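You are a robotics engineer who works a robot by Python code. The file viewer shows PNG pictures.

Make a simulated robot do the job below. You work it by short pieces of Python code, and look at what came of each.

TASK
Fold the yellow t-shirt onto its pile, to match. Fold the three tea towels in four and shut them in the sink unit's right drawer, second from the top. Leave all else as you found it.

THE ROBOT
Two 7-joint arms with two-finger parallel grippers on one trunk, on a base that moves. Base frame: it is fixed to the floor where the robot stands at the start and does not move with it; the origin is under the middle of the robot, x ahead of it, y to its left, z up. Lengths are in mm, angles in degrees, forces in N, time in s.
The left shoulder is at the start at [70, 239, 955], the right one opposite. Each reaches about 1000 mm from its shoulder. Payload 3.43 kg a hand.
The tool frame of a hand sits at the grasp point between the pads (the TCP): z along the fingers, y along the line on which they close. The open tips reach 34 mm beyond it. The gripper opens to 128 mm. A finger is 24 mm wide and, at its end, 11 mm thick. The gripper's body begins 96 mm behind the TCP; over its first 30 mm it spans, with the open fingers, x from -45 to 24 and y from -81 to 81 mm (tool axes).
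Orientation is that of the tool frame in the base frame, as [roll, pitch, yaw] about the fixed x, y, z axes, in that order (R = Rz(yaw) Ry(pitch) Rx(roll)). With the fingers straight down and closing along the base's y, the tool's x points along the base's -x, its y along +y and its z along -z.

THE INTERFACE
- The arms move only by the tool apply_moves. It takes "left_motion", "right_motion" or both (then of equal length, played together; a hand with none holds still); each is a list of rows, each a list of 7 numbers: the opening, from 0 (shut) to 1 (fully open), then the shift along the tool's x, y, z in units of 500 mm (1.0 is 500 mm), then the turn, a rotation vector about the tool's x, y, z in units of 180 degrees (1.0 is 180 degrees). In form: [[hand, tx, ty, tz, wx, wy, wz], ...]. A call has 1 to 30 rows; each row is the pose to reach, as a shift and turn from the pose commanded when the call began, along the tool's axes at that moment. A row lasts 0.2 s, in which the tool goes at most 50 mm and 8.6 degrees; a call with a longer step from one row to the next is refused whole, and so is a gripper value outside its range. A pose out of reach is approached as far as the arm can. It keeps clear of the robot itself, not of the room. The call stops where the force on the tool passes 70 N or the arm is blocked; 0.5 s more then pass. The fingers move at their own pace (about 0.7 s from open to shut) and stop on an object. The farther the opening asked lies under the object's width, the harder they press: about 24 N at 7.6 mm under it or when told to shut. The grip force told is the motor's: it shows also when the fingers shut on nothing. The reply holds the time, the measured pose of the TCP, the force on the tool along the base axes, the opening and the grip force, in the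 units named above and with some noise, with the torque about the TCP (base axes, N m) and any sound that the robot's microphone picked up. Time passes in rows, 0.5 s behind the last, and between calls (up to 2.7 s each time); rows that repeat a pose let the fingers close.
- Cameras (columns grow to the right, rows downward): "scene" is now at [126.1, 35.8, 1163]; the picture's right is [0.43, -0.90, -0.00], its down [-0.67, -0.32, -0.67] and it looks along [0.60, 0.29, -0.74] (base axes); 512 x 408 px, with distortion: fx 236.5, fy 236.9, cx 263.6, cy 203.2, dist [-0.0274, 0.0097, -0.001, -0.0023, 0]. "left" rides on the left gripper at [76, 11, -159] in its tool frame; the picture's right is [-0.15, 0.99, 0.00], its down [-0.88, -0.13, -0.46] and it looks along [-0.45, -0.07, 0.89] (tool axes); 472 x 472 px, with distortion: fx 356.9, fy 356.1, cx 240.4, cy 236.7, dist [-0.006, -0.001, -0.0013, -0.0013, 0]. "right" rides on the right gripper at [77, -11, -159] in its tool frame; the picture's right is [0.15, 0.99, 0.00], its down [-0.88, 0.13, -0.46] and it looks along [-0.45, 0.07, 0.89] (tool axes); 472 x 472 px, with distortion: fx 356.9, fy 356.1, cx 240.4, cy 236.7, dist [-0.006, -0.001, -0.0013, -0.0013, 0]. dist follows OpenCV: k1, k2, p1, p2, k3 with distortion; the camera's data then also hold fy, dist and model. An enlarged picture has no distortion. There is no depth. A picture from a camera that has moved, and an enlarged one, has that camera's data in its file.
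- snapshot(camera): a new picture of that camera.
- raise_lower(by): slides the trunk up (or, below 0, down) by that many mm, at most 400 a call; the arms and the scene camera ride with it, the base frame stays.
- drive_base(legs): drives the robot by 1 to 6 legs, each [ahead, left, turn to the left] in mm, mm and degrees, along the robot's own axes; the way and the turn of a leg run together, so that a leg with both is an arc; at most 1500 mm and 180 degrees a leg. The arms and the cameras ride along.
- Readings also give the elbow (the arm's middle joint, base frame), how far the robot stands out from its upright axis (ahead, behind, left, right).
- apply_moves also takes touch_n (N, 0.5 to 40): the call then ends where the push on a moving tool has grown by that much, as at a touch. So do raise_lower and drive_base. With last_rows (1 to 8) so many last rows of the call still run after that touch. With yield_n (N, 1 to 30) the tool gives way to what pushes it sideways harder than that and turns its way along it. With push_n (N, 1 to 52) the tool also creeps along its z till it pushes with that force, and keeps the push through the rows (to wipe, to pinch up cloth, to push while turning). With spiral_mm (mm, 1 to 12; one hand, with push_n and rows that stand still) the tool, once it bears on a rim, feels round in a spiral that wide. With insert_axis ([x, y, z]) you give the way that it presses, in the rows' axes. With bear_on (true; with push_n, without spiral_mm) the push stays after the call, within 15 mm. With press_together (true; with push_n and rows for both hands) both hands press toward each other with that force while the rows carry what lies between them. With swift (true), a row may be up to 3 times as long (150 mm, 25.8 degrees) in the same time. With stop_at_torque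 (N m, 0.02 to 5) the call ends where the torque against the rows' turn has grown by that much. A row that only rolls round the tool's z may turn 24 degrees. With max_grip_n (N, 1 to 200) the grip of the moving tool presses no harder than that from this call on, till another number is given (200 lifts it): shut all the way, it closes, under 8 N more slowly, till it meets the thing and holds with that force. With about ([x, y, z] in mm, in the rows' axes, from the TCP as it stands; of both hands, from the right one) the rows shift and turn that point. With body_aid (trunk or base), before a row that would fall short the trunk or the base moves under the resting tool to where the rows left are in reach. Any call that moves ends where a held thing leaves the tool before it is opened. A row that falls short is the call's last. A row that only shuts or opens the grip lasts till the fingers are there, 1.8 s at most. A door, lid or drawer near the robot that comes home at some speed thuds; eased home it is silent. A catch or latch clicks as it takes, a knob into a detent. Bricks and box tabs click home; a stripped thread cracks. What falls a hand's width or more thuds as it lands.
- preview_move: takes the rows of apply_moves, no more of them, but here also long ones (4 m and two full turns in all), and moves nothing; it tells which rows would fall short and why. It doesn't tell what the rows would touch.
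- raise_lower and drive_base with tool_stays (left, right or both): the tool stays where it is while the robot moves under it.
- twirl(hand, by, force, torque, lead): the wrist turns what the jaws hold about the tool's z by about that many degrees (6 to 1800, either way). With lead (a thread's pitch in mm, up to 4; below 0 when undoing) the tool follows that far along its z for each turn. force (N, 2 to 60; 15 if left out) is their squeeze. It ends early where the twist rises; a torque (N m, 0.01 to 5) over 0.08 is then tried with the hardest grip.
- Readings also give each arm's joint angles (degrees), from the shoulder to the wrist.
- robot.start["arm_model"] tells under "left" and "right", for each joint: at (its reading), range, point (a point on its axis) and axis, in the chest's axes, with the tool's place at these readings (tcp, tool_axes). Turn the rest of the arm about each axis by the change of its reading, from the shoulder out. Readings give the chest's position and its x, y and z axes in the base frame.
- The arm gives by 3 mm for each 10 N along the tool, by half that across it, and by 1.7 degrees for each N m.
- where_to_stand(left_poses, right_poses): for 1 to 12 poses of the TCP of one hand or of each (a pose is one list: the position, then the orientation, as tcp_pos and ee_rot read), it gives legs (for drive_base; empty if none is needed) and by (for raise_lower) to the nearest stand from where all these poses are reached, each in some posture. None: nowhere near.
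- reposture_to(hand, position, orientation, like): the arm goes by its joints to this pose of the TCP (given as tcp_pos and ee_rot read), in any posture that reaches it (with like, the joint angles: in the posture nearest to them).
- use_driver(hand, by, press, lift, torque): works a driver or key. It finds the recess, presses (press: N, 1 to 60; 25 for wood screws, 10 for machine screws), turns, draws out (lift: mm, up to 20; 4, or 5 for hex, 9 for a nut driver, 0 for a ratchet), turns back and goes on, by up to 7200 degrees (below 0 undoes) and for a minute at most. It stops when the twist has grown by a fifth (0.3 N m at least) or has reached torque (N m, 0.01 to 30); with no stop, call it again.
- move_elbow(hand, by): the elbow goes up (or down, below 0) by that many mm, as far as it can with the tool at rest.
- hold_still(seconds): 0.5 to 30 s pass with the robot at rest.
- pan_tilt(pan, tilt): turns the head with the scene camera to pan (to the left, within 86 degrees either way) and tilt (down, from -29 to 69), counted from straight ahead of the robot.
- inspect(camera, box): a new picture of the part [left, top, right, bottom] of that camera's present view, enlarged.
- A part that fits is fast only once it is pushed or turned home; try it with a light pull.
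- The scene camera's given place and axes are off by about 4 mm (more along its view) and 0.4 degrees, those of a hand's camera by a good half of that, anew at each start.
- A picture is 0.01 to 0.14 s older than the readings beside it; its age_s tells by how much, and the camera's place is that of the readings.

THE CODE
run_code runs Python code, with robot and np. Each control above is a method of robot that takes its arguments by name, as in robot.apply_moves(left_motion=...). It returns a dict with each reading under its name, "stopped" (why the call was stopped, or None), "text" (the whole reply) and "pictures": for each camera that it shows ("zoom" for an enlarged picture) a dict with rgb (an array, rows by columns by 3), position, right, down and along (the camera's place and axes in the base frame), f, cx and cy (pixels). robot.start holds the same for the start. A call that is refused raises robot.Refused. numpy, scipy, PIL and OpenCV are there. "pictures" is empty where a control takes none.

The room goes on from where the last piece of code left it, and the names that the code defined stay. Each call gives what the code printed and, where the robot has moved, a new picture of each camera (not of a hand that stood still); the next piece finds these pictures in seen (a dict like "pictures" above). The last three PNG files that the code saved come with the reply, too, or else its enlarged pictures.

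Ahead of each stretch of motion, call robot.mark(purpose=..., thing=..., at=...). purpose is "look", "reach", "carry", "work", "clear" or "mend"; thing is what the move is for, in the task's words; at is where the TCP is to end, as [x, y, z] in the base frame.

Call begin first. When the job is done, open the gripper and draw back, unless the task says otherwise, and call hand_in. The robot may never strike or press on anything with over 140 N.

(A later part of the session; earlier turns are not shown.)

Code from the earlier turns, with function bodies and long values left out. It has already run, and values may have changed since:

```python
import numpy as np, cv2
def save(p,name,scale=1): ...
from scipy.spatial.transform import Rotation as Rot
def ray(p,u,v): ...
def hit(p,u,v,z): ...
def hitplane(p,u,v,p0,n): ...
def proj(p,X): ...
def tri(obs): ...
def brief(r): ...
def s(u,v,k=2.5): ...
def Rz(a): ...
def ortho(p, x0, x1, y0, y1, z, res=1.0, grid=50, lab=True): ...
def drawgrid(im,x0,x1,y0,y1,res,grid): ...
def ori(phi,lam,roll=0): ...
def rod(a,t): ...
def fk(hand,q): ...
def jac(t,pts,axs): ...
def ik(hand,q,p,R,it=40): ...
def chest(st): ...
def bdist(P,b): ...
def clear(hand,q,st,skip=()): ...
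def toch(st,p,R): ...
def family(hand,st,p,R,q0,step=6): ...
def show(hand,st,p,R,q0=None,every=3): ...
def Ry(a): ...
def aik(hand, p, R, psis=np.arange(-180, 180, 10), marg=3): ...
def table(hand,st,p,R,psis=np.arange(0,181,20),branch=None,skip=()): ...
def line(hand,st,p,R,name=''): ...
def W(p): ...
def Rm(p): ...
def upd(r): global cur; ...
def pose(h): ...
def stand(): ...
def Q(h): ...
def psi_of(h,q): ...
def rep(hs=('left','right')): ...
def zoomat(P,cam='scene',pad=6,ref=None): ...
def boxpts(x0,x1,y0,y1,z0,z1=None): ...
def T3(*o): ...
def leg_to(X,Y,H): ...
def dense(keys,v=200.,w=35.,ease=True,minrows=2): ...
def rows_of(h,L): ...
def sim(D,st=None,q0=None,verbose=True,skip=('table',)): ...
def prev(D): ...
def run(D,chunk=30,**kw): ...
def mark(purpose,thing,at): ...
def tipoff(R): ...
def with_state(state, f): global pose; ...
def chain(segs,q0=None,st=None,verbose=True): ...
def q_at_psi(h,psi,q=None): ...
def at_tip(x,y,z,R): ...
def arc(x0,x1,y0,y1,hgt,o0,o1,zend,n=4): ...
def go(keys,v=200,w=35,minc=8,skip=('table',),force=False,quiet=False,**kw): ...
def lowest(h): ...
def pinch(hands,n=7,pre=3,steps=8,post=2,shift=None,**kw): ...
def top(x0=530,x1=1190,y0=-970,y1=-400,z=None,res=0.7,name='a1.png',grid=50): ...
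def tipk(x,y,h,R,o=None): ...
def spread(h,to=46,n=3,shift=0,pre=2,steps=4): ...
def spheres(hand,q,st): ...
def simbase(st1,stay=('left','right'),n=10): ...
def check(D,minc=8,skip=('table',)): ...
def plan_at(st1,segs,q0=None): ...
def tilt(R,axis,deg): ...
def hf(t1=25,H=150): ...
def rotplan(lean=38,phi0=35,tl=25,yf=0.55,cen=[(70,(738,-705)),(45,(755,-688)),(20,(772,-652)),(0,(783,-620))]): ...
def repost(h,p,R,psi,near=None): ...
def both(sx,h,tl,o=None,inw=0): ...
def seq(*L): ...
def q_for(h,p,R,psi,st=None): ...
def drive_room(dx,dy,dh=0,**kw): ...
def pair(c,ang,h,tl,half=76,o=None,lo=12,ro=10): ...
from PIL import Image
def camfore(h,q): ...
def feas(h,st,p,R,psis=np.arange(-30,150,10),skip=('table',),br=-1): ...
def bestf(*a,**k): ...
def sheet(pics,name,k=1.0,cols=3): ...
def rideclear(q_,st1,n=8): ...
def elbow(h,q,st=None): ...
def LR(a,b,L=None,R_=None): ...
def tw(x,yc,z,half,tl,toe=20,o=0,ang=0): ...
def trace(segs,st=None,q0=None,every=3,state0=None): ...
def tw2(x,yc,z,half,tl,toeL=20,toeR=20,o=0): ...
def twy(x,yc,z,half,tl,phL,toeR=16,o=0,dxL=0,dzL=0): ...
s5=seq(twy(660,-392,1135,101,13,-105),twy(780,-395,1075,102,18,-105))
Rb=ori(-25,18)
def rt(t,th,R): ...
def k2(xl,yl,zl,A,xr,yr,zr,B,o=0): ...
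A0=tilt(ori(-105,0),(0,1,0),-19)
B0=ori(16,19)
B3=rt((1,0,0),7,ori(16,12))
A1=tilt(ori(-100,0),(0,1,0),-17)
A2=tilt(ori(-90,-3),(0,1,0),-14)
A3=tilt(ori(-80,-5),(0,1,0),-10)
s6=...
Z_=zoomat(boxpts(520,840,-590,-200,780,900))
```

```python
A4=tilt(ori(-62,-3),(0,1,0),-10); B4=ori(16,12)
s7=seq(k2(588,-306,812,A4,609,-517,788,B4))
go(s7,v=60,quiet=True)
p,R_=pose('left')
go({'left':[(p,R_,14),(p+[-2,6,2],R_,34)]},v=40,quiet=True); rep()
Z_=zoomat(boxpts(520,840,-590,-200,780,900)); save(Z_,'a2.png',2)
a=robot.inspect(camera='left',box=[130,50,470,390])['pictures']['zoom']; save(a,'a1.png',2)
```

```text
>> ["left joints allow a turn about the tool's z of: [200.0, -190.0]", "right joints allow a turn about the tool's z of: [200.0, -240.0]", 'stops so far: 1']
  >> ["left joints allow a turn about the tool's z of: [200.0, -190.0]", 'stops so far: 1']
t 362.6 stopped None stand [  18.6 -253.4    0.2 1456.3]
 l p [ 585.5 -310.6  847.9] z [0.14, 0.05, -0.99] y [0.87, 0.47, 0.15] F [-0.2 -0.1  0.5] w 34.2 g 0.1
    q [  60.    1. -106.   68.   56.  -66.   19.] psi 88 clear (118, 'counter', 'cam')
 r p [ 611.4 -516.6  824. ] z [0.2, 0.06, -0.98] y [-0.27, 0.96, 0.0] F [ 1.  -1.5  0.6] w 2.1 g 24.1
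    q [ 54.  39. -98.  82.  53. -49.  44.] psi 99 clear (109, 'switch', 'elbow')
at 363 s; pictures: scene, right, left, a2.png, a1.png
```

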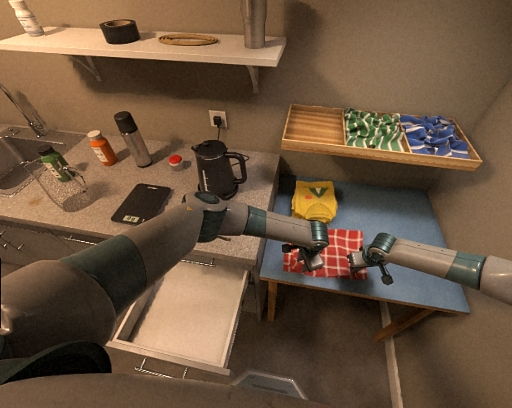

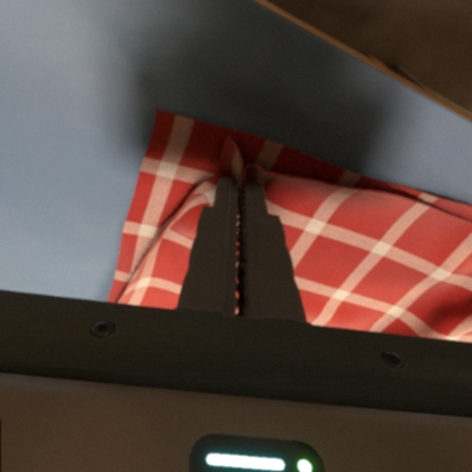

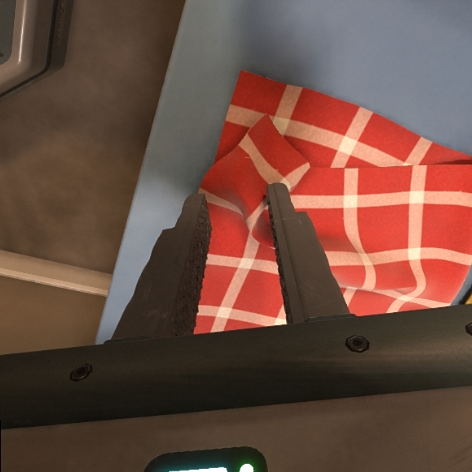

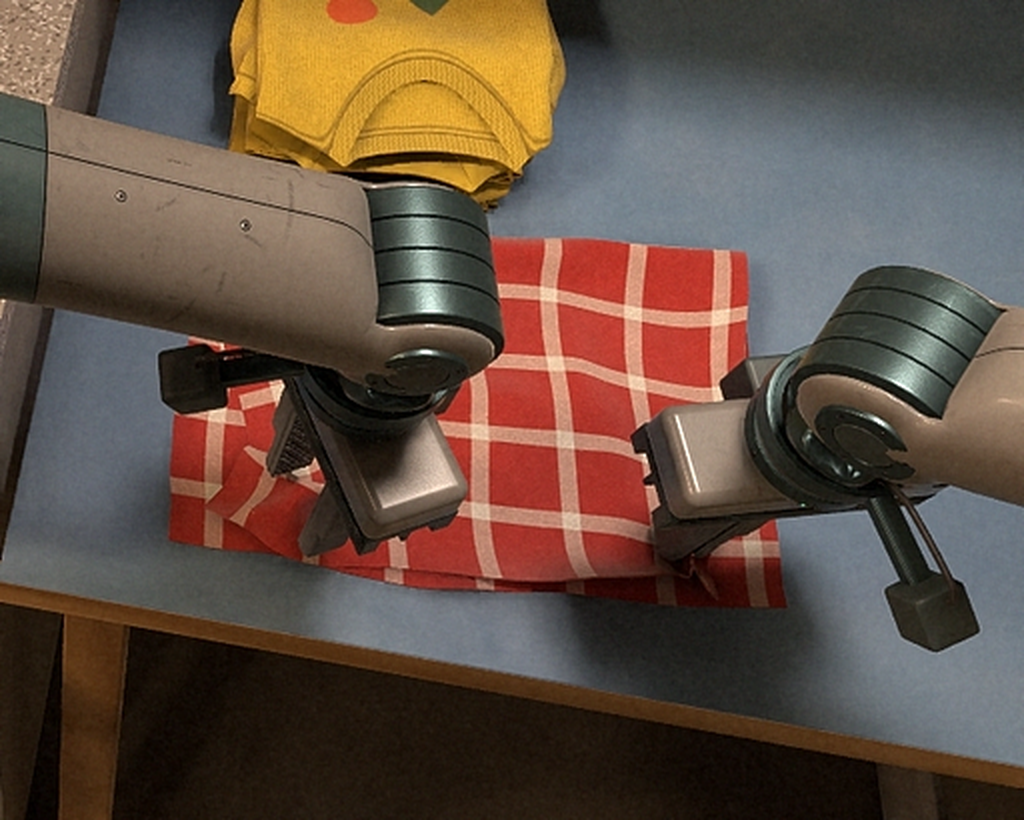

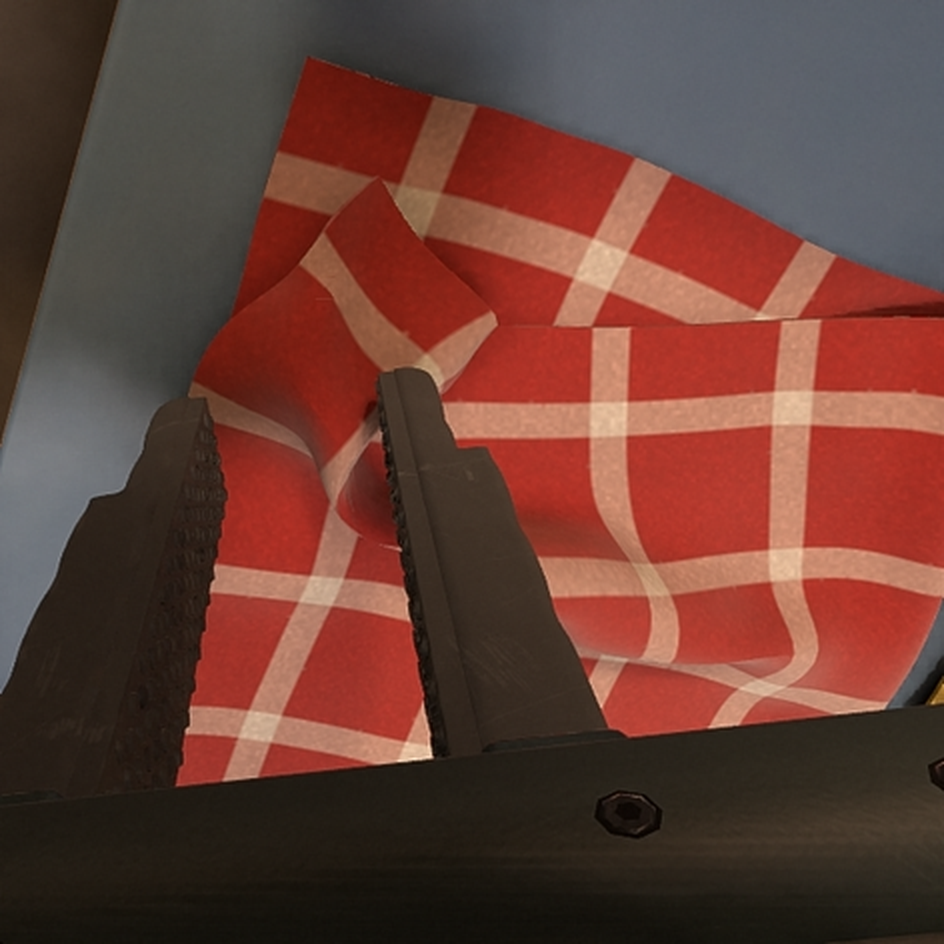

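```python
mark('clear','red tea towel',pose('right')[0]+[0,0,90])
r=spread('right',to=38,n=2.5,shift=-16,pre=2,steps=4)
pl_,Al=pose('left'); pr_,Br=pose('right')
ku={'left':[(pl_+[0,0,30],Al,34),(at_tip(585,-330,880,ori(-40,12)),ori(-40,12),44)],'right':[(pr_+[0,0,30],Br,38),(at_tip(700,-520,890,ori(16,16)),ori(16,16),44)]}
go(ku,v=140,quiet=True); rep()
z=top(500,860,-620,-170,z=784,res=0.5,name='top.png',grid=20)
```

```text
t 364.4 stopped None stand [  18.7 -253.5    0.2 1456.3]
 r p [ 616.8 -531.8  818.9] z [0.2, 0.06, -0.98] y [-0.27, 0.96, 0.0] F [ 1.1 -0.9  1.5] w 38.4 g 0.1
    q [ 54.  39. -98.  80.  55. -47.  40.] psi 100 clear (106, 'switch', 'elbow')
[ 614.2 -532.4  783.6]
  >> ["left joints allow a turn about the tool's z of: [230.0, -170.0]", "right joints allow a turn about the tool's z of: [210.0, -220.0]", 'stops so far: 1']
t 366.7 stopped None stand [  19.  -253.3    0.2 1456.3]
 l p [ 586.4 -331.3  915.9] z [0.16, -0.14, -0.98] y [0.64, 0.77, 0.0] F [-0.2  0.8  0.1] w 43.3 g 0.1
    q [ 61.   8. -97.  82.  54. -66.  42.] psi 81 clear (158, 'counter', 'body')
 r p [ 700.1 -519.4  925.7] z [0.26, 0.08, -0.96] y [-0.28, 0.96, -0.0] F [ 1.8 -1.3  0.3] w 44.5 g 0.0
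    q [ 64.  39. -94.  81.  62. -54.  35.] psi 95 clear (111, 'switch', 'elbow')
at 367 s; pictures: scene, right, left, top.png
```

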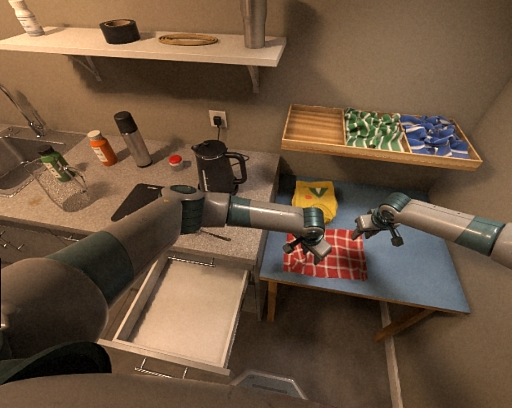

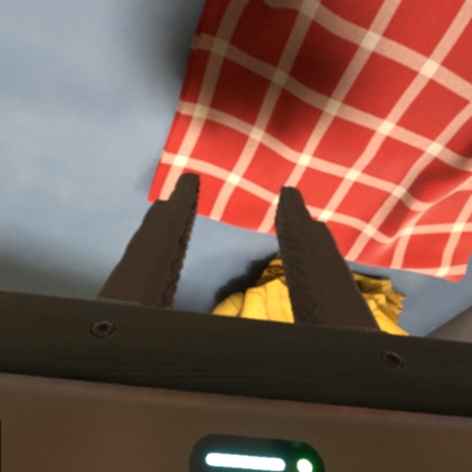

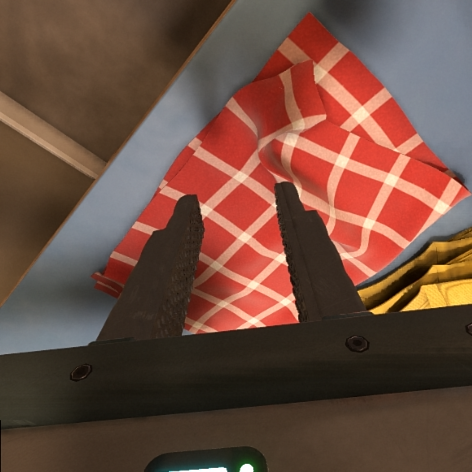

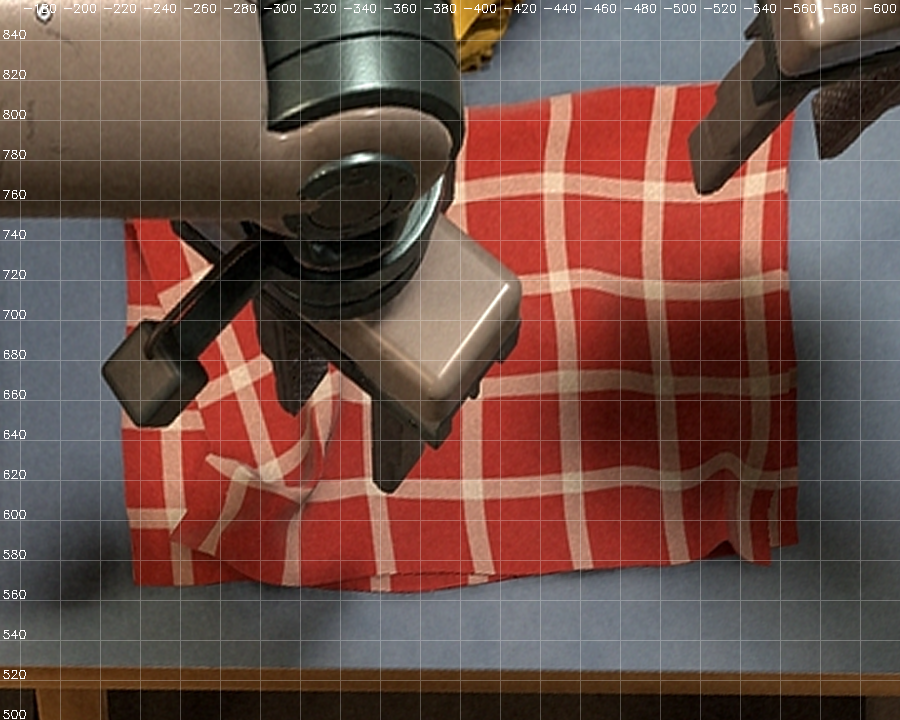

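```python
An=ori(0,13); Bf=ori(0,4)
def apart(st,ql,qr):
    A=spheres('left',ql,st)[0];B=spheres('right',qr,st)[0]
    return round((np.linalg.norm(A[:,None,:3]-B[None,:,:3],axis=2)-A[:,None,3]-B[None,:,3]).min())
def both(st,pl,A,pr,B,psl,psr):
    o=[]
    for h,p,R,ps in (('left',pl,A,psl),('right',pr,B,psr)):
        f=feas(h,st,p,R,np.array([ps]))
        if not f: print('   ',h,'none'); return
        f=max(f,key=lambda x:x[0]); o.append(f[2]); print('   ',h[0],f)
    print('    apart',apart(st,*o))
for st in [(19,-253,0,1200),(60,-330,5,1300),(110,-380,10,1456),(130,-400,12,1456),(110,-340,5,1456)]:
    print(st)
    both(st,at_tip(595,-402,783,An),An,at_tip(780,-394,783,Bf),Bf,85,90)
    both(st,at_tip(560,-380,1135,An),An,at_tip(745,-372,1135,Bf),Bf,85,90)
print('drawer')
Ad=rt((1,0,0),25,ori(0,9)); Bd=rt((1,0,0),25,ori(0,7)); print(Ad[:,2])
for st in [(130,-380,55,1120),(110,-360,45,1150),(150,-380,65,1120)]:
    print(st)
    both(st,at_tip(293,300,790,ori(0,9)),ori(0,9),at_tip(478,300,790,ori(0,7)),ori(0,7),85,90)
    both(st,at_tip(293,145,622,Ad),Ad,at_tip(478,145,622,Bd),Bd,85,90)
```

```text
(19, -253, 0, 1200)
    l (np.float64(8.2), 85, array([ 76.,  -3., -95.,  83.,  63., -83.,  89.]), (102, 'counter', 'elbow'), 34)
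    r (np.float64(14.4), 90, array([ 79.,  16., -92.,  56.,  81., -77.,  41.]), (65, 'shelf', 'wrist'), 22)
    apart 6
    l (np.float64(1.5), 85, array([ 102.,   -1.,  -73.,   89.,   89., -106.,   90.]), (239, 'kettle', 'elbow'), 27)
    r (np.float64(-1.6), 90, array([ 106.,   17.,  -87.,   61.,   97., -102.,   46.]), (134, 'shelf', 'body'), -2)
    apart 19
(60, -330, 5, 1300)
    l (np.float64(12.2), 85, array([  68.,    1., -102.,   89.,   54.,  -78.,   90.]), (135, 'counter', 'fore'), 36)
    r (np.float64(19.7), 90, array([ 71.,  17., -94.,  62.,  75., -71.,  53.]), (64, 'shelf', 'wrist'), 30)
    apart 46
    l (np.float64(6.6), 85, array([  94.,    5.,  -79.,  108.,   85., -101.,   97.]), (232, 'kettle', 'elbow'), 32)
    r (np.float64(11.8), 90, array([ 98.,  22., -88.,  81.,  93., -95.,  64.]), (134, 'shelf', 'body'), 18)
    apart 52
(110, -380, 10, 1456)
    l (np.float64(10.6), 85, array([  55.,   -0., -112.,   78.,   43.,  -65.,   89.]), (190, 'counter', 'body'), 38)
    r (np.float64(22.8), 90, array([ 58.,  14., -96.,  52.,  68., -59.,  57.]), (64, 'shelf', 'wrist'), 34)
    apart 59
    l (np.float64(13.3), 85, array([ 81.,   7., -91., 119.,  69., -95., 101.]), (252, 'kettle', 'elbow'), 34)
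    r (np.float64(20.4), 90, array([ 86.,  26., -91.,  95.,  82., -86.,  78.]), (133, 'shelf', 'body'), 31)
    apart 51
(130, -400, 12, 1456)
    l (np.float64(11.9), 85, array([  55.,    1., -113.,   82.,   41.,  -65.,   90.]), (189, 'counter', 'fore'), 39)
    r (np.float64(23.3), 90, array([ 57.,  16., -97.,  59.,  65., -59.,  64.]), (64, 'shelf', 'wrist'), 35)
    apart 48
    l (np.float64(12.8), 85, array([ 81.,   7., -92., 123.,  69., -95., 103.]), (247, 'kettle', 'elbow'), 35)
    r (np.float64(21.3), 90, array([ 86.,  27., -92.,  99.,  82., -87.,  84.]), (133, 'shelf', 'body'), 32)
    apart 55
(110, -340, 5, 1456)
    l (np.float64(10.2), 85, array([  55.,   -1., -112.,   77.,   43.,  -65.,   93.]), (189, 'counter', 'fore'), 39)
    r (np.float64(22.3), 90, array([ 58.,  11., -97.,  49.,  69., -58.,  51.]), (64, 'shelf', 'wrist'), 34)
    apart 56
    l (np.float64(12.3), 85, array([ 82.,   6., -91., 118.,  69., -96., 106.]), (236, 'kettle', 'elbow'), 35)
    r (np.float64(19.4), 90, array([ 86.,  25., -91.,  93.,  82., -86.,  74.]), (133, 'shelf', 'body'), 29)
    apart 55
drawer
[ 0.2  0.4 -0.9]
(130, -380, 55, 1120)
    l (np.float64(9.9), 85, array([ 79.,  45., -82.,  95.,  83., -82.,  -6.]), (196, 'dpanel', 'body'), 15)
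    right none
    l (3.5, 85, array([ 58.,  36., -96., 121.,  30., -89.,  33.]), (17, 'dpanel', 'body'), 12)
    r (-35.5, 90, array([  69.,   19., -102.,   96.,   42.,  -65.,  148.]), (-61, 'counter', 'fore'), 48)
    apart 43
(110, -360, 45, 1150)
    l (np.float64(9.8), 85, array([ 70.,  57., -77., 104.,  79., -80.,   1.]), (196, 'dpanel', 'body'), 15)
    right none
    l (3.5, 85, array([ 51.,  42., -94., 123.,  24., -91.,  40.]), (17, 'dpanel', 'body'), 13)
    r (-29.5, 90, array([  68.,   10., -104.,   87.,   43.,  -59.,  141.]), (-49, 'counter', 'fore'), 47)
    apart 44
(150, -380, 65, 1120)
    l (np.float64(11.2), 85, array([ 81.,  33., -85.,  87.,  84., -81., -11.]), (196, 'dpanel', 'body'), 17)
    r (np.float64(12.0), 90, array([ 86.,   1., -92.,  48.,  82., -88., 113.]), (37, 'counter', 'body'), 38)
    apart 38
    l (3.0, 85, array([  62.,   27., -100.,  116.,   31.,  -86.,   29.]), (16, 'dpanel', 'body'), 14)
    r (-36.5, 90, array([  67.,   29., -100.,  105.,   38.,  -70.,  156.]), (-63, 'counter', 'fore'), 48)
    apart 34
at 367 s; pictures: none, as the robot has not moved
```

```python
def okr(h,st,p,R,skip=()):
    o=feas(h,st,p,R,np.arange(-30,170,10),skip=skip); ok=[x[1] for x in o if x[0]>0]
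    return (ok and f"{ok[0]}..{ok[-1]}({len(ok)}) best {max(o,key=lambda x:x[0])[:2]}") or ('no '+(str(max(o,key=lambda x:x[0])) if o else ''))
for st in [(110,-340,50,1200),(110,-340,65,1200),(150,-340,70,1200),(150,-340,85,1200),(150,-340,70,1300),(60,-300,45,1200),(60,-300,60,1250)]:
    print(st)
    for y,zz_,ro in ((290,800,0),(140,622,25),(200,800,0),(50,622,20)):
        A=rt((1,0,0),ro,ori(0,9)); B=rt((1,0,0),ro,ori(0,9))
        print('  ',y,zz_,'L',okr('left',st,at_tip(295,y,zz_,A),A),'| R',okr('right',st,at_tip(480,y,zz_,B),B))
```

```text
(110, -340, 50, 1200)
   290 800 L 70..120(6) best (np.float64(20.9), 110) | R no (np.float64(-5.6), 80, array([ 77., -17., -87.,  32.,  69., -85., 100.]), (47, 'counter', 'body'), 36)
   140 622 L -10..120(14) best (4.5, -10) | R 0..10(2) best (3.5, 0)
   200 800 L 80..120(5) best (np.float64(20.5), 110) | R 60..140(9) best (np.float64(12.0), 80)
   50 622 L -20..110(9) best (6.0, 100) | R -10..10(3) best (3.5, 0)
(110, -340, 65, 1200)
   290 800 L 60..130(8) best (np.float64(20.8), 110) | R 60..130(8) best (19.0, 110)
   140 622 L -10..120(14) best (4.5, 100) | R -10..0(2) best (4.0, 0)
   200 800 L 70..130(7) best (np.float64(20.8), 110) | R 70..130(7) best (19.0, 110)
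   50 622 L -10..120(10) best (5.5, 80) | R -10..10(3) best (4.0, 0)
(150, -340, 70, 1200)
   290 800 L 50..130(9) best (np.float64(21.0), 110) | R 60..130(8) best (19.0, 110)
   140 622 L -10..120(14) best (4.5, 110) | R -10..0(2) best (4.0, 0)
   200 800 L 70..130(7) best (np.float64(20.8), 110) | R 70..130(7) best (19.0, 110)
   50 622 L -10..110(10) best (5.5, 90) | R -10..0(2) best (4.0, -10)
(150, -340, 85, 1200)
   290 800 L 30..140(12) best (np.float64(16.0), 90) | R 70..130(6) best (np.float64(13.8), 120)
   140 622 L 0..120(13) best (4.0, 10) | R -10..0(2) best (4.0, 0)
   200 800 L 60..140(9) best (np.float64(17.7), 100) | R 70..120(2) best (np.float64(10.4), 120)
   50 622 L -10..110(13) best (5.0, 0) | R -10..0(2) best (4.0, 0)
(150, -340, 70, 1300)
   290 800 L 10..130(13) best (np.float64(22.4), 110) | R 0..130(14) best (19.0, 110)
   140 622 L -10..110(13) best (4.5, 110) | R -10..20(4) best (4.0, -10)
   200 800 L 40..130(10) best (np.float64(21.3), 110) | R 50..130(9) best (19.0, 110)
   50 622 L -20..110(14) best (5.5, 90) | R -10..20(4) best (4.0, -10)
(60, -300, 45, 1200)
   290 800 L 70..120(6) best (np.float64(20.8), 110) | R no (np.float64(-3.1), 80, array([ 77., -14., -87.,  38.,  68., -85.,  98.]), (47, 'counter', 'body'), 36)
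   140 622 L -10..120(10) best (5.0, 100) | R 0..20(3) best (3.5, 0)
   200 800 L 80..120(5) best (np.float64(17.9), 100) | R 60..140(9) best (np.float64(13.4), 80)
   50 622 L -20..110(8) best (6.0, 80) | R -10..20(4) best (3.5, 0)
(60, -300, 60, 1250)
   290 800 L 60..130(8) best (np.float64(21.4), 110) | R 10..130(13) best (np.float64(18.9), 110)
   140 622 L -10..120(14) best (4.5, 80) | R -10..40(5) best (4.0, 0)
   200 800 L 70..130(7) best (np.float64(21.6), 110) | R 60..130(8) best (19.0, 110)
   50 622 L -10..110(13) best (5.5, 60) | R -10..30(5) best (4.0, -10)
at 367 s; pictures: none, as the robot has not moved
```

```python
for st in [(110,-330,60,1330),(60,-290,55,1330),(40,-260,50,1330),(110,-320,65,1380),(40,-260,60,1380)]:
    print(st)
    for y,zz_,ro in ((210,800,0),(130,700,10),(55,622,15)):
        A=rt((1,0,0),ro,ori(0,11)); B=rt((1,0,0),ro,ori(0,11))
        print('  ',y,zz_,'L',okr('left',st,at_tip(297,y,zz_,A),A),'| R',okr('right',st,at_tip(482,y,zz_,B),B))
```

```text
(110, -330, 60, 1330)
   210 800 L 20..130(12) best (np.float64(21.4), 100) | R 10..130(13) best (20.0, 90)
   130 700 L -10..120(14) best (np.float64(22.1), 100) | R 0..120(11) best (9.0, 10)
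   55 622 L -20..110(14) best (6.0, 90) | R -10..30(5) best (5.5, 0)
(60, -290, 55, 1330)
   210 800 L 50..130(9) best (np.float64(21.4), 100) | R 10..130(13) best (20.0, 100)
   130 700 L -10..120(14) best (np.float64(20.7), 90) | R -10..120(14) best (9.0, 10)
   55 622 L -20..110(14) best (6.0, 70) | R -10..40(6) best (5.5, 0)
(40, -260, 50, 1330)
   210 800 L 50..130(9) best (np.float64(21.5), 100) | R 10..130(13) best (20.0, 100)
   130 700 L -10..120(14) best (np.float64(20.9), 90) | R -10..120(14) best (9.0, 10)
   55 622 L -20..110(14) best (6.5, 100) | R -10..50(7) best (5.5, 0)
(110, -320, 65, 1380)
   210 800 L 0..130(14) best (np.float64(22.2), 100) | R 0..130(14) best (20.0, 100)
   130 700 L -10..120(14) best (np.float64(21.8), 90) | R -10..120(14) best (9.0, 10)
   55 622 L -20..110(14) best (6.0, 90) | R -10..30(5) best (5.5, 0)
(40, -260, 60, 1380)
   210 800 L 0..130(14) best (np.float64(22.2), 100) | R 0..130(14) best (20.0, 100)
   130 700 L -10..120(14) best (np.float64(20.6), 90) | R -10..130(15) best (9.0, 0)
   55 622 L -10..100(12) best (6.0, 80) | R -10..60(8) best (6.0, 0)
at 367 s; pictures: none, as the robot has not moved
```

```python
def ride(state,st0,st1):
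    c0,R0=chest(st0); c1,R1=chest(st1)
    return {h:(c1+R1@R0.T@(v[0]-c0),R1@R0.T@v[1],v[2]) for h,v in state.items()}
def kp(n,A,f,B,o=None): return {'left':(at_tip(*n,A),A,o),'right':(at_tip(*f,B),B,o)}
def last(keys): return {h:(k[-1][0],k[-1][1],k[-1][2] or 0) for h,k in keys.items()}
stP=(105,-365,8,1456); stD=(60,-270,58,1456)
q0=simbase(stP)
An=ori(0,12); Bf=ori(0,4)
sA=seq(kp((595,-395,835),ori(-8,12),(770,-410,850),ori(3,6),50),kp((596,-402,790),An,(780,-394,790),Bf,50))
A1=ori(0,12); B1=ori(0,8)
sB=seq(kp((590,-400,900),An,(774,-394,900),Bf,0),kp((560,-375,1125),ori(-8,12),(742,-395,1125),ori(-8,8),0))
q1=trace([sA,sB],stP,q0,every=4)
stt=ride(last(sB),stP,stD); print({h:v[0].round() for h,v in stt.items()})
for u in (0.25,0.5,0.75,1): 
    st=np.array(stP)+(np.array(stD)-stP)*u; print([clear(h,q1[h],st) for h in q1],[ride(last(sB),stP,st)[h][0].round() for h in q1])
Ad=ori(0,11)
sC=seq(kp((300,130,1060),ori(18,11),(476,175,1060),ori(18,11),0),kp((297,215,810),Ad,(482,215,810),Ad,0))
Ae=rt((1,0,0),15,Ad)
sD=seq(kp((297,130,700),rt((1,0,0),10,Ad),(482,130,700),rt((1,0,0),10,Ad),0),kp((297,55,625),Ae,(482,55,625),Ae,0))
trace([sC,sD],stD,q1,every=3,state0=stt);
```

```text
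left psi 83 [  59.   16. -102.  100.   48.  -68.   46.] err 0.1 first (153, 'counter', 'body') min (153, 'counter', 'body') last (153, 'counter', 'body') elbow [ 481.   19. 1239.]
right psi 93 [ 58.  44. -94. 103.  46. -63.  63.] err 0.0 first (102, 'switch', 'elbow') min (22, 'switch', 'elbow') last (22, 'switch', 'elbow') elbow [ 520. -827. 1280.]
0  |l [ 587 -335  916] q[  59   16 -101  100   48  -69   47] psi83 cf30 156counter/body |r [ 704 -513  926] q[ 58  43 -94 102  46 -63  63] psi93 cf35 29switch/elbow
4  |l [ 596 -386  887] q[ 53   7 -97  90  41 -76  69] psi73 cf33 187counter/body |r [ 764 -428  901] q[ 60  26 -91  78  58 -67  62] psi87 cf33 77shelf/wrist
8  |l [ 599 -402  825] q[ 46   2 -96  77  36 -73  79] psi67 cf35 167counter/fore |r [ 788 -394  825] q[ 56  13 -90  51  64 -62  53] psi84 cf33 62shelf/wrist

0  |l [ 598 -402  833] q[ 47   2 -96  79  36 -74  79] psi67 cf35 170counter/fore |r [ 787 -394  833] q[ 56  14 -90  53  64 -62  54] psi84 cf33 58shelf/wrist
4  |l [ 589 -398  974] q[ 55   5 -90  99  43 -91  84] psi68 cf32 222counter/elbow |r [ 778 -394  974] q[ 66  23 -88  77  66 -76  66] psi84 cf31 51shelf/wrist
8  |l [ 568 -381 1129] q[  65    7  -81  116   58 -104   86] psi68 cf28 208kettle/elbow |r [ 754 -395 1129] q[ 76  28 -84  96  70 -90  82] psi82 cf31 105shelf/body
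10  |l [ 563 -375 1160] q[  68    7  -79  118   61 -107   87] psi68 cf27 210kettle/elbow |r [ 747 -396 1160] q[ 78  28 -83  99  72 -93  85] psi82 cf31 131shelf/body

{'left': array([ 362.,   74., 1160.]), 'right': array([ 496.,  202., 1160.])}
[(274, 'kettle', 'elbow'), (148, 'shelf', 'body')] [array([ 543., -252., 1160.]), array([ 727., -232., 1160.])]
[(318, 'kettle', 'body'), (157, 'kettle', 'body')] [array([ 502., -133., 1160.]), array([ 677.,  -74., 1160.])]
[(329, 'kettle', 'body'), (166, 'kettle', 'body')] [array([ 441.,  -23., 1160.]), array([ 599.,   73., 1160.])]
[(371, 'kettle', 'body'), (211, 'wshelf', 'elbow')] [array([ 362.,   74., 1160.]), array([ 496.,  202., 1160.])]
0  |l [ 358   77 1158] q[  68    8  -79  119   61 -106   85] psi68 cf26 372counter/body |r [ 495  200 1158] q[ 78  28 -83  99  72 -93  87] psi82 cf31 210kettle2/elbow
3  |l [ 310  117 1117] q[ 66  20 -82 123  60 -97  64] psi73 cf19 369counter/body |r [ 481  178 1117] q[ 74  28 -84 103  66 -95 108] psi81 cf36 193kettle2/elbow
6  |l [ 301  166 1020] q[ 61  26 -88 112  56 -82  37] psi77 cf19 304counter/body |r [ 480  180 1021] q[ 66  24 -87  95  58 -91 121] psi81 cf40 173kettle/elbow
9  |l [300 201 909] q[ 55  25 -92  97  52 -68  22] psi80 cf27 241counter/body |r [482 198 909] q[ 58  19 -89  78  52 -81 120] psi80 cf41 114counter/body
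12  |l [300 215 845] q[ 52  23 -94  86  52 -60  14] psi82 cf31 214dpanel/body |r [485 215 845] q[ 55  13 -90  63  51 -74 117] psi79 cf42 57counter/body

0  |l [300 210 839] q[ 51  23 -94  86  51 -60  15] psi82 cf31 207dpanel/body |r [485 210 839] q[ 54  13 -90  64  50 -73 118] psi80 cf42 52counter/body
3  |l [300 149 762] q[ 43  16 -98  82  32 -59  26] psi76 cf32 124dpanel/body |r [485 149 762] q[ 46  20 -92  70  39 -61 126] psi82 cf45 27counter/body
6  |l [300  69 680] q[  33    7 -102   69   16  -58   35] psi66 cf34 40dpanel/body |r [485  69 680] q[ 36  24 -94  69  24 -48 136] psi85 cf48 21h1/body
8  |l [300  46 659] q[  30    4 -103   65   12  -57   37] psi62 cf34 24dpanel/body |r [485  46 659] q[ 33  25 -93  67  19 -45 138] psi86 cf48 20counter/fore
at 367 s; pictures: none, as the robot has not moved
```

```python
stP=(105,-335,9,1456); q0=simbase(stP)
mark('reach','red tea towel',at_tip(596,-402,790,An))
r=upd(robot.drive_base(legs=[leg_to(*stP[:3])],tool_stays='both')); rep()
z=top(500,860,-620,-170,z=784,res=0.5,name='top.png',grid=20)
sA=seq(kp((594,-392,840),ori(-8,12),(770,-412,852),ori(3,6),52),kp((596,-402,812),An,(780,-394,812),Bf,52))
go(sA,v=130)
LA=robot.snapshot(camera='left')['pictures']['left']; RA=robot.snapshot(camera='right')['pictures']['right']
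a=ortho(LA,520,700,-520,-280,785,0.3,20); b=ortho(RA,680,860,-520,-280,786,0.3,20)
gr_=lambda a:a['rgb'] if isinstance(a,dict) else a
Image.fromarray(np.hstack([gr_(a),gr_(b)])).save('a1.png')
```

```text
left psi 81 [  59.   12. -102.   97.   48.  -69.   46.] err 0.1 first (153, 'counter', 'body') min (153, 'counter', 'body') last (153, 'counter', 'body') elbow [ 484.   21. 1234.]
right psi 96 [ 57.  49. -94. 104.  46. -60.  61.] err 0.0 first (104, 'switch', 'elbow') min (32, 'switch', 'elbow') last (32, 'switch', 'elbow') elbow [ 510. -819. 1290.]
t 369.9 stopped None stand [ 109.2 -334.1    9.  1455.3]
 l p [ 585.9 -330.3  915.6] z [0.17, -0.13, -0.98] y [0.64, 0.77, 0.0] F [ 0.3 -0.4  0.3] w 43.3 g 0.1
    q [  59.   12. -102.   99.   47.  -70.   48.] psi 81 clear (155, 'counter', 'body')
 r p [ 700.1 -518.1  925.7] z [0.27, 0.08, -0.96] y [-0.28, 0.96, -0.0] F [ 1.7 -1.4  0. ] w 44.5 g 0.1
    q [ 57.  49. -94. 106.  45. -61.  62.] psi 96 clear (30, 'switch', 'elbow')
left rows 10 err 0.1 clear (154, 'counter', 'body', 0) table (157, 9) psi 66..81 end 66 lim 21 q [ 47.  -2. -96.  77.  37. -76.  80.]
right rows 10 err 0.1 clear (35, 'switch', 'elbow', 0) table (160, 9) psi 86..95 end 86 lim 40 q [ 57.  20. -90.  61.  63. -64.  57.]
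 arms apart (43, 6)
  >> ["left joints allow a turn about the tool's z of: [280.0, -120.0]", "right joints allow a turn about the tool's z of: [140.0, -230.0]", 'stops so far: 1']
t 372.3 stopped None stand [ 110.2 -334.5    8.9 1454.7]
 l p [ 599.5 -402.9  847.5] z [0.21, 0.0, -0.98] y [0.0, 1.0, 0.01] F [-0.5  0.5  0.5] w 52.3 g 0.0
    q [ 48.  -3. -96.  78.  36. -77.  80.] psi 66 clear (161, 'table', 'body')
 r p [ 788.  -394.4  846.3] z [0.07, -0.0, -1.0] y [-0.0, 1.0, -0.0] F [ 1.6 -0.5 -0.2] w 50.4 g 0.0
    q [ 57.  21. -90.  63.  63. -64.  57.] psi 86 clear (48, 'shelf', 'wrist')
at 372 s; pictures: scene, right, left, top.png, a1.png
```

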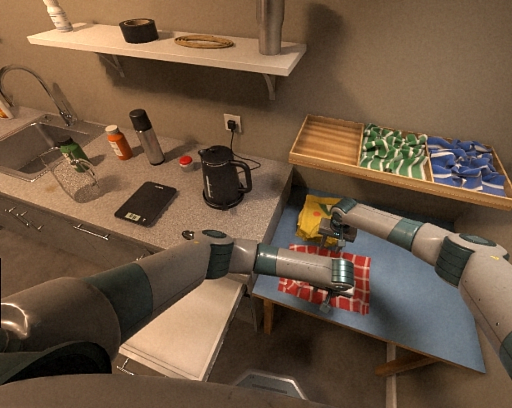

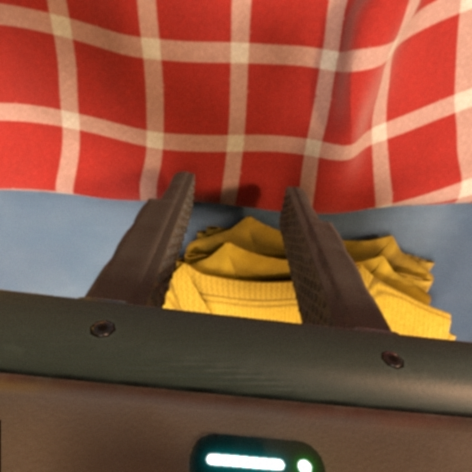

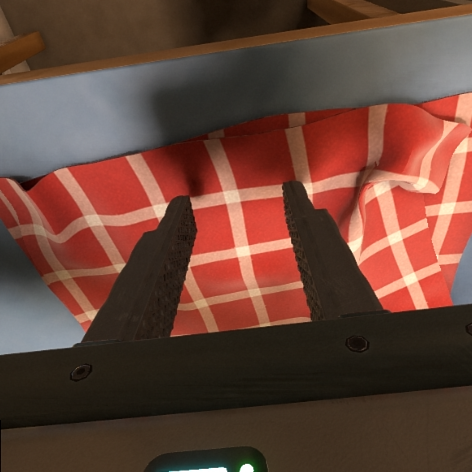

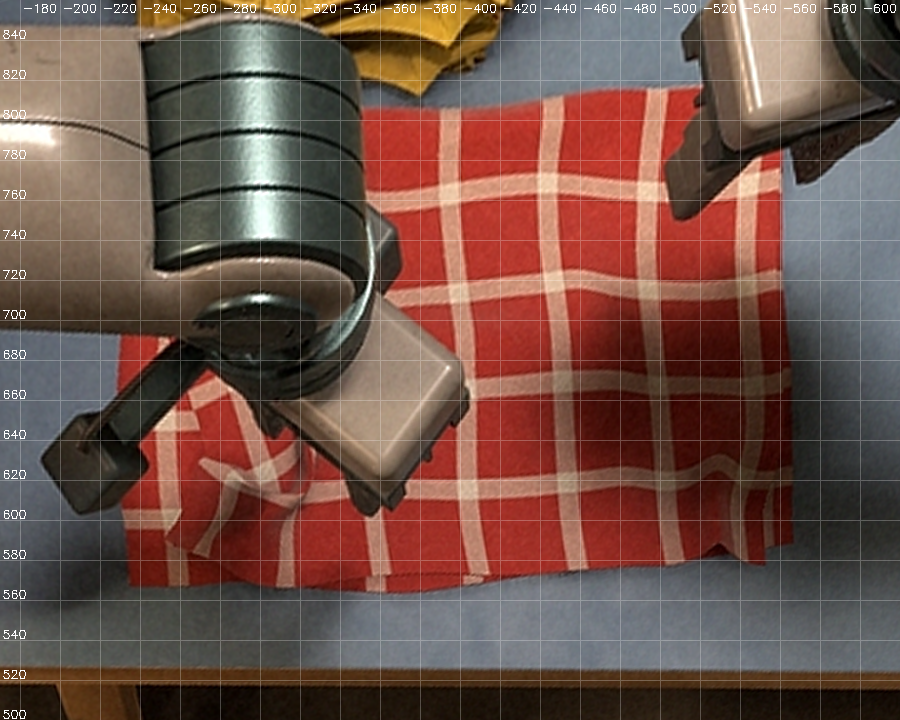

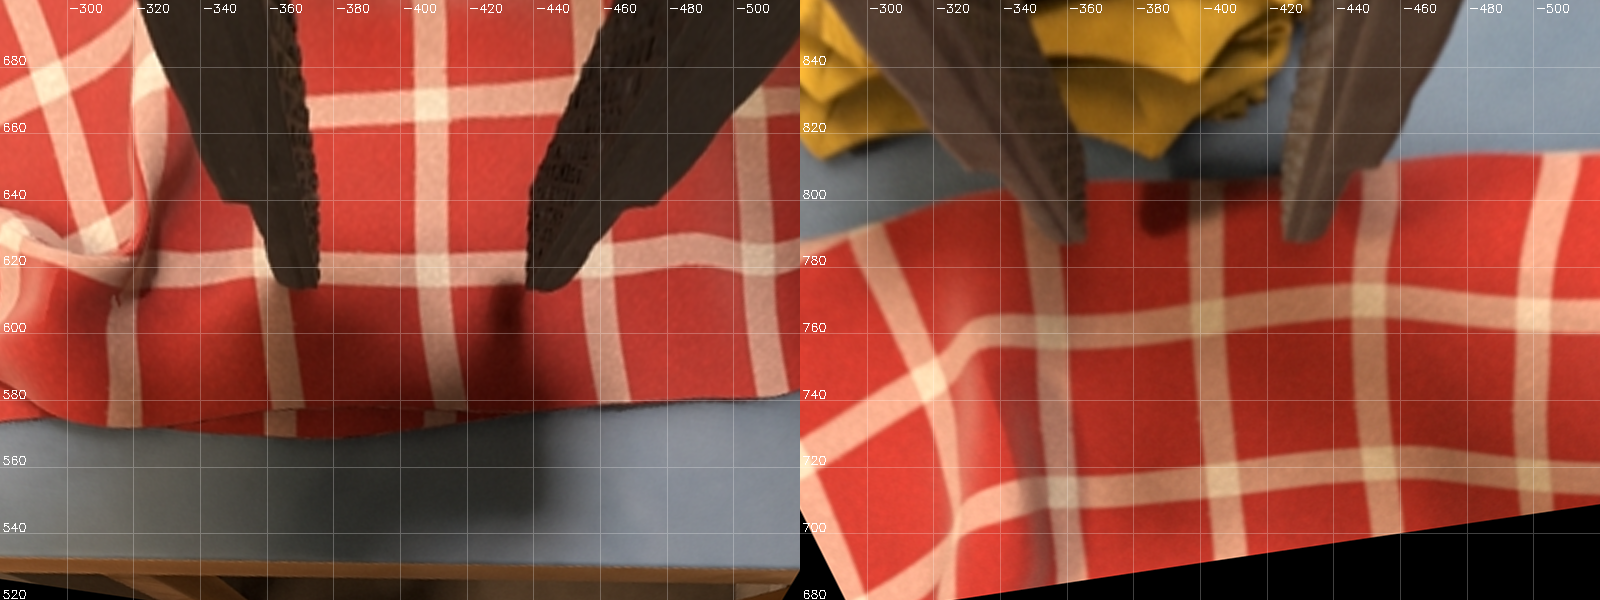

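```python
sA=seq(kp((592,-402,789),An,(774,-394,791),Bf,52))
go(sA,v=70,quiet=True)
r=pinch(('left','right'),n=6,pre=4,steps=7,post=2)
LA=robot.snapshot(camera='left')['pictures']['left']; RA=robot.snapshot(camera='right')['pictures']['right']
Image.fromarray(np.hstack([LA['rgb'],RA['rgb']])).resize((1888,944),Image.LANCZOS).save('hands.png')
```

```text
>> ["left joints allow a turn about the tool's z of: [280.0, -120.0]", "right joints allow a turn about the tool's z of: [140.0, -230.0]", 'stops so far: 1']
['stops so far: 1']
t 387.1 stopped None stand [ 108.5 -334.     8.9 1454.8]
 l p [ 596.1 -401.6  817.4] z [0.21, -0.0, -0.98] y [0.0, 1.0, -0.0] F [-0.3  0.8  5.4] w 0.0 g 9.8
    q [ 45.  -3. -96.  73.  34. -73.  79.] psi 65 clear (130, 'table', 'body')
 r p [ 783.  -393.5  816.7] z [0.07, 0.01, -1.0] y [-0.0, 1.0, 0.01] F [ 0.6 -0.9  6.8] w 2.3 g 24.7
    q [ 55.  19. -89.  58.  62. -61.  55.] psi 85 clear (69, 'shelf', 'wrist')
[array([ 593.6, -401.7,  782.1]), array([ 775.5, -393.3,  782.1])]
at 387 s; pictures: scene, right, left, hands.png
```

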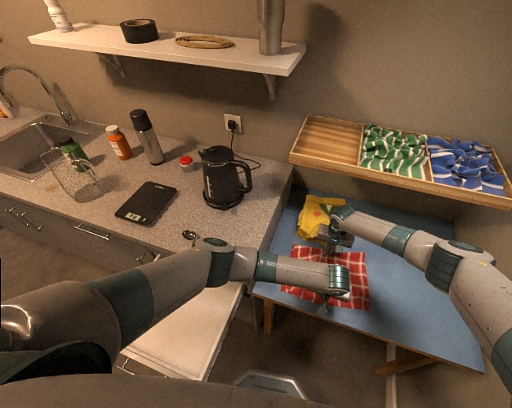

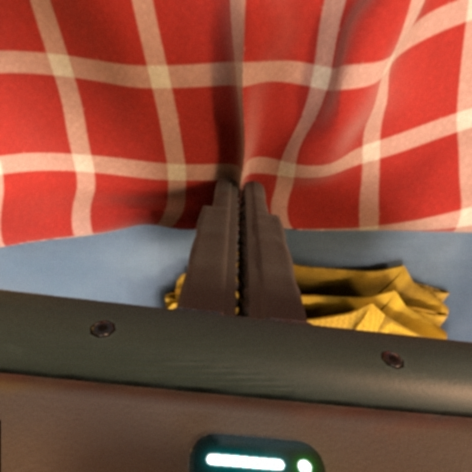

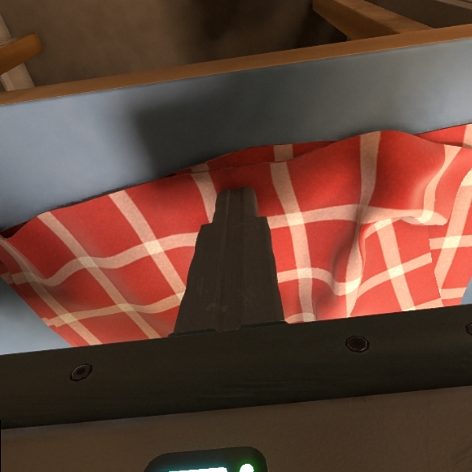

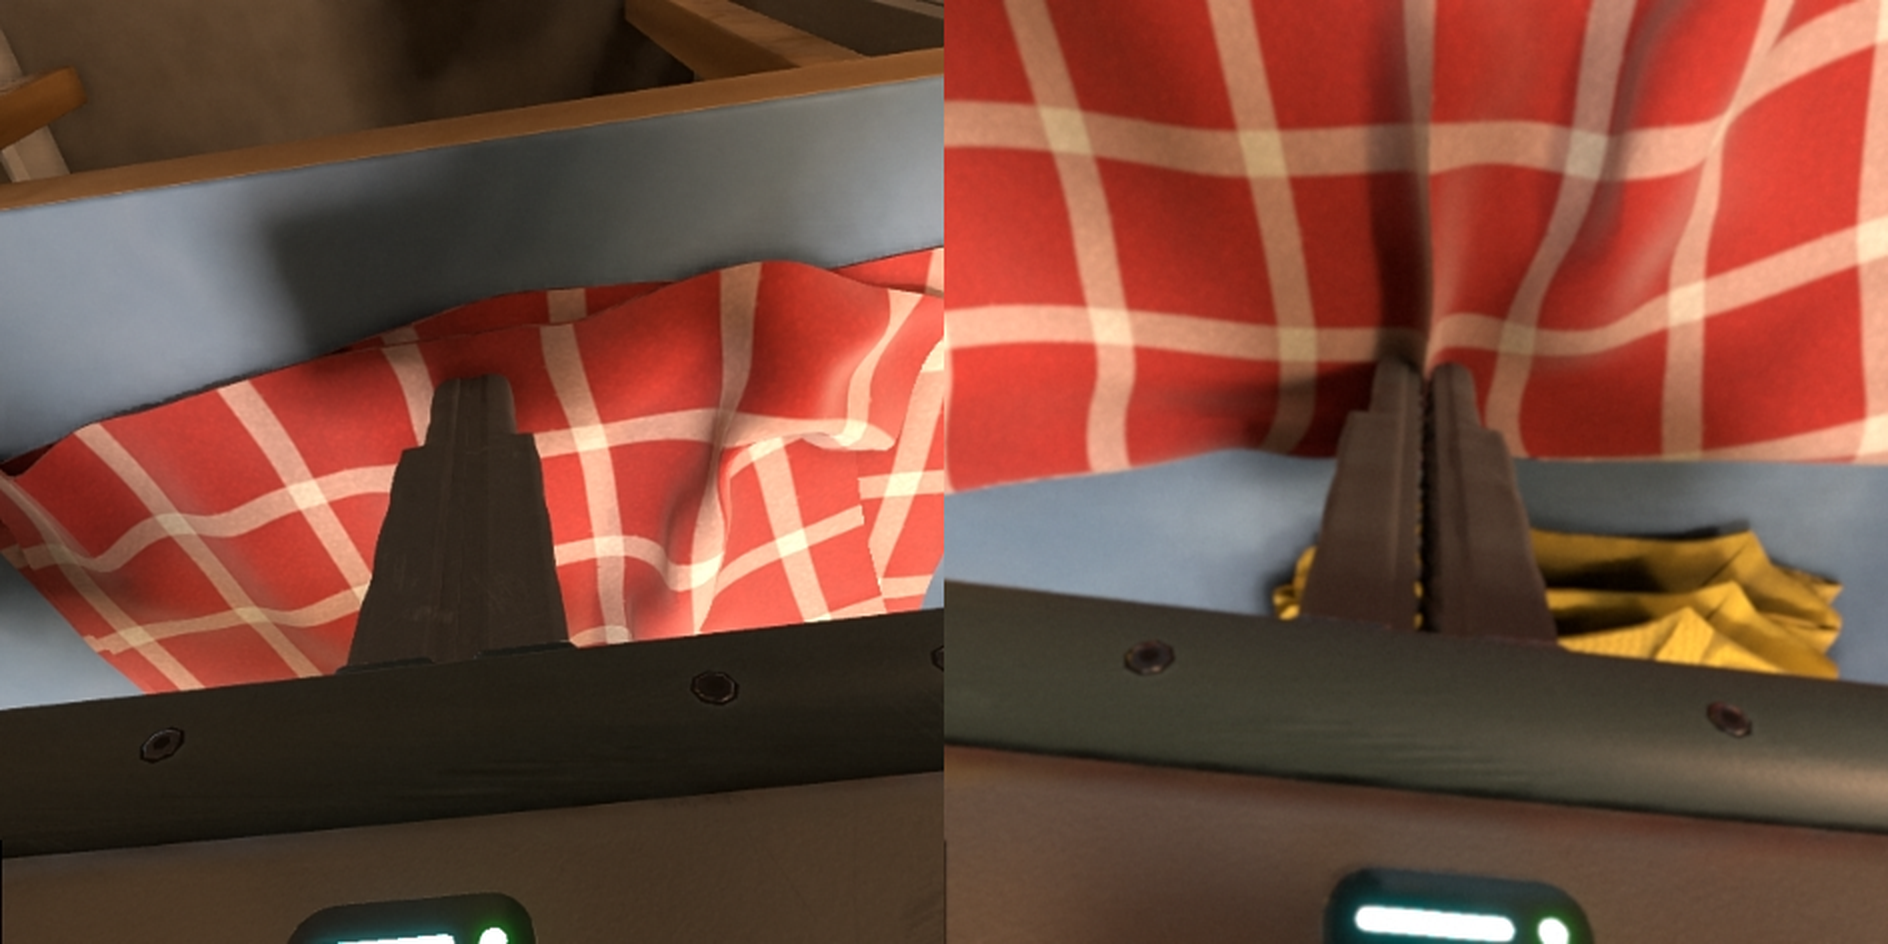

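```python
a=ortho(LA,520,700,-520,-280,785,0.3,20); save(a,'a1.png') if isinstance(a,dict) else Image.fromarray(a).save('a1.png')
An2=ori(0,3)
mark('mend','red tea towel',at_tip(592,-407,790,An2))
ku={'left':[(at_tip(593,-403,797,ori(0,9)),ori(0,9),4),(at_tip(592,-406,802,An2),An2,44)]}
go(ku,v=60)
LA=robot.snapshot(camera='left')['pictures']['left']; Image.fromarray(gr_(ortho(LA,520,700,-520,-280,785,0.3,20))).save('a2.png')
```

```text
left rows 6 err 0.1 clear (163, 'counter', 'fore', 0) table (128, 0) psi 64..65 end 64 lim 18 q [ 47.  -5. -92.  68.  46. -76.  71.]
 arms apart (14, 5)
  >> ["left joints allow a turn about the tool's z of: [260.0, -120.0]", 'stops so far: 1']
t 388.7 stopped None stand [ 109.1 -334.1    8.9 1454.7]
 l p [ 600.  -405.6  834.9] z [0.05, -0.0, -1.0] y [-0.0, 1.0, -0.0] F [-0.7  0.   0. ] w 44.1 g 0.1
    q [ 47.  -5. -92.  69.  46. -77.  71.] psi 64 clear (152, 'table', 'body')
at 389 s; pictures: scene, left, a1.png, a2.png
```

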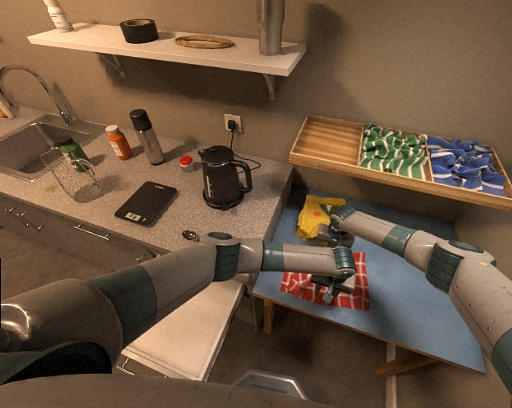

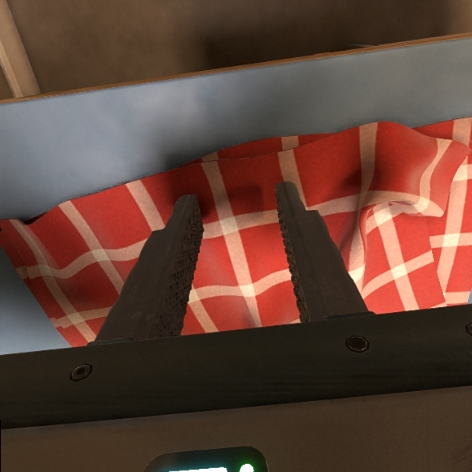

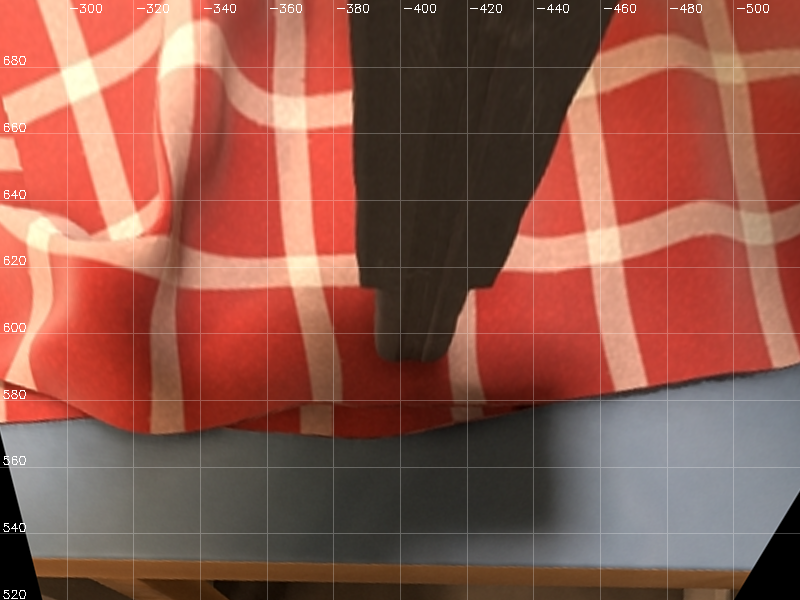

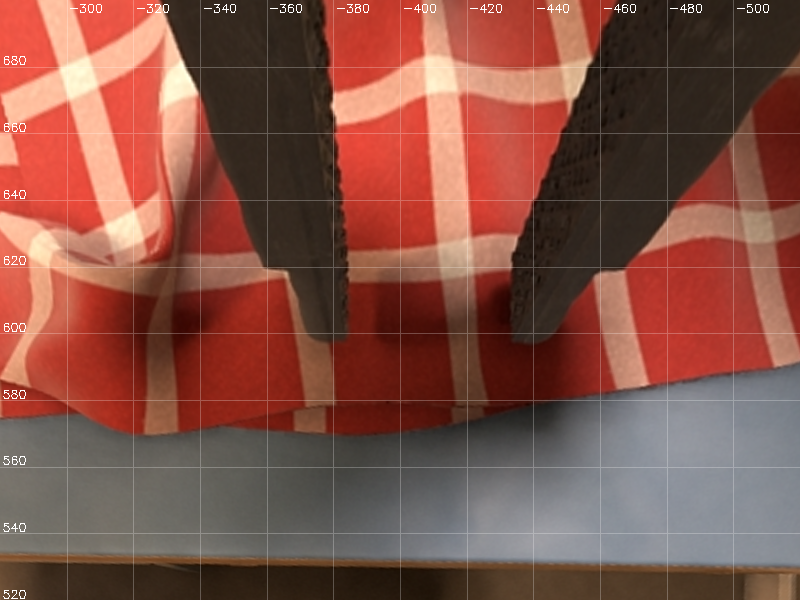

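```python
go({'left':[(at_tip(590,-411,787,An2),An2,44)]},v=60,quiet=True)
r=pinch(('left',),n=8,pre=4,steps=4,post=1)
a=robot.inspect(camera='left',box=[130,90,350,310])['pictures']['zoom']; save(a,'a1.png',2)
```

```text
>> ["left joints allow a turn about the tool's z of: [250.0, -120.0]", 'stops so far: 1']
['stops so far: 1']
t 397.5 stopped None stand [ 108.4 -334.1    8.9 1454.8]
 l p [ 599.2 -412.2  816.4] z [0.05, -0.0, -1.0] y [0.0, 1.0, -0.0] F [-0.5  0.4  7.6] w 3.6 g 5.3
    q [ 46.  -7. -92.  64.  45. -74.  69.] psi 62 clear (133, 'table', 'body')
[array([ 590.9, -412.2,  782. ])]
at 398 s; pictures: scene, left, a1.png
```

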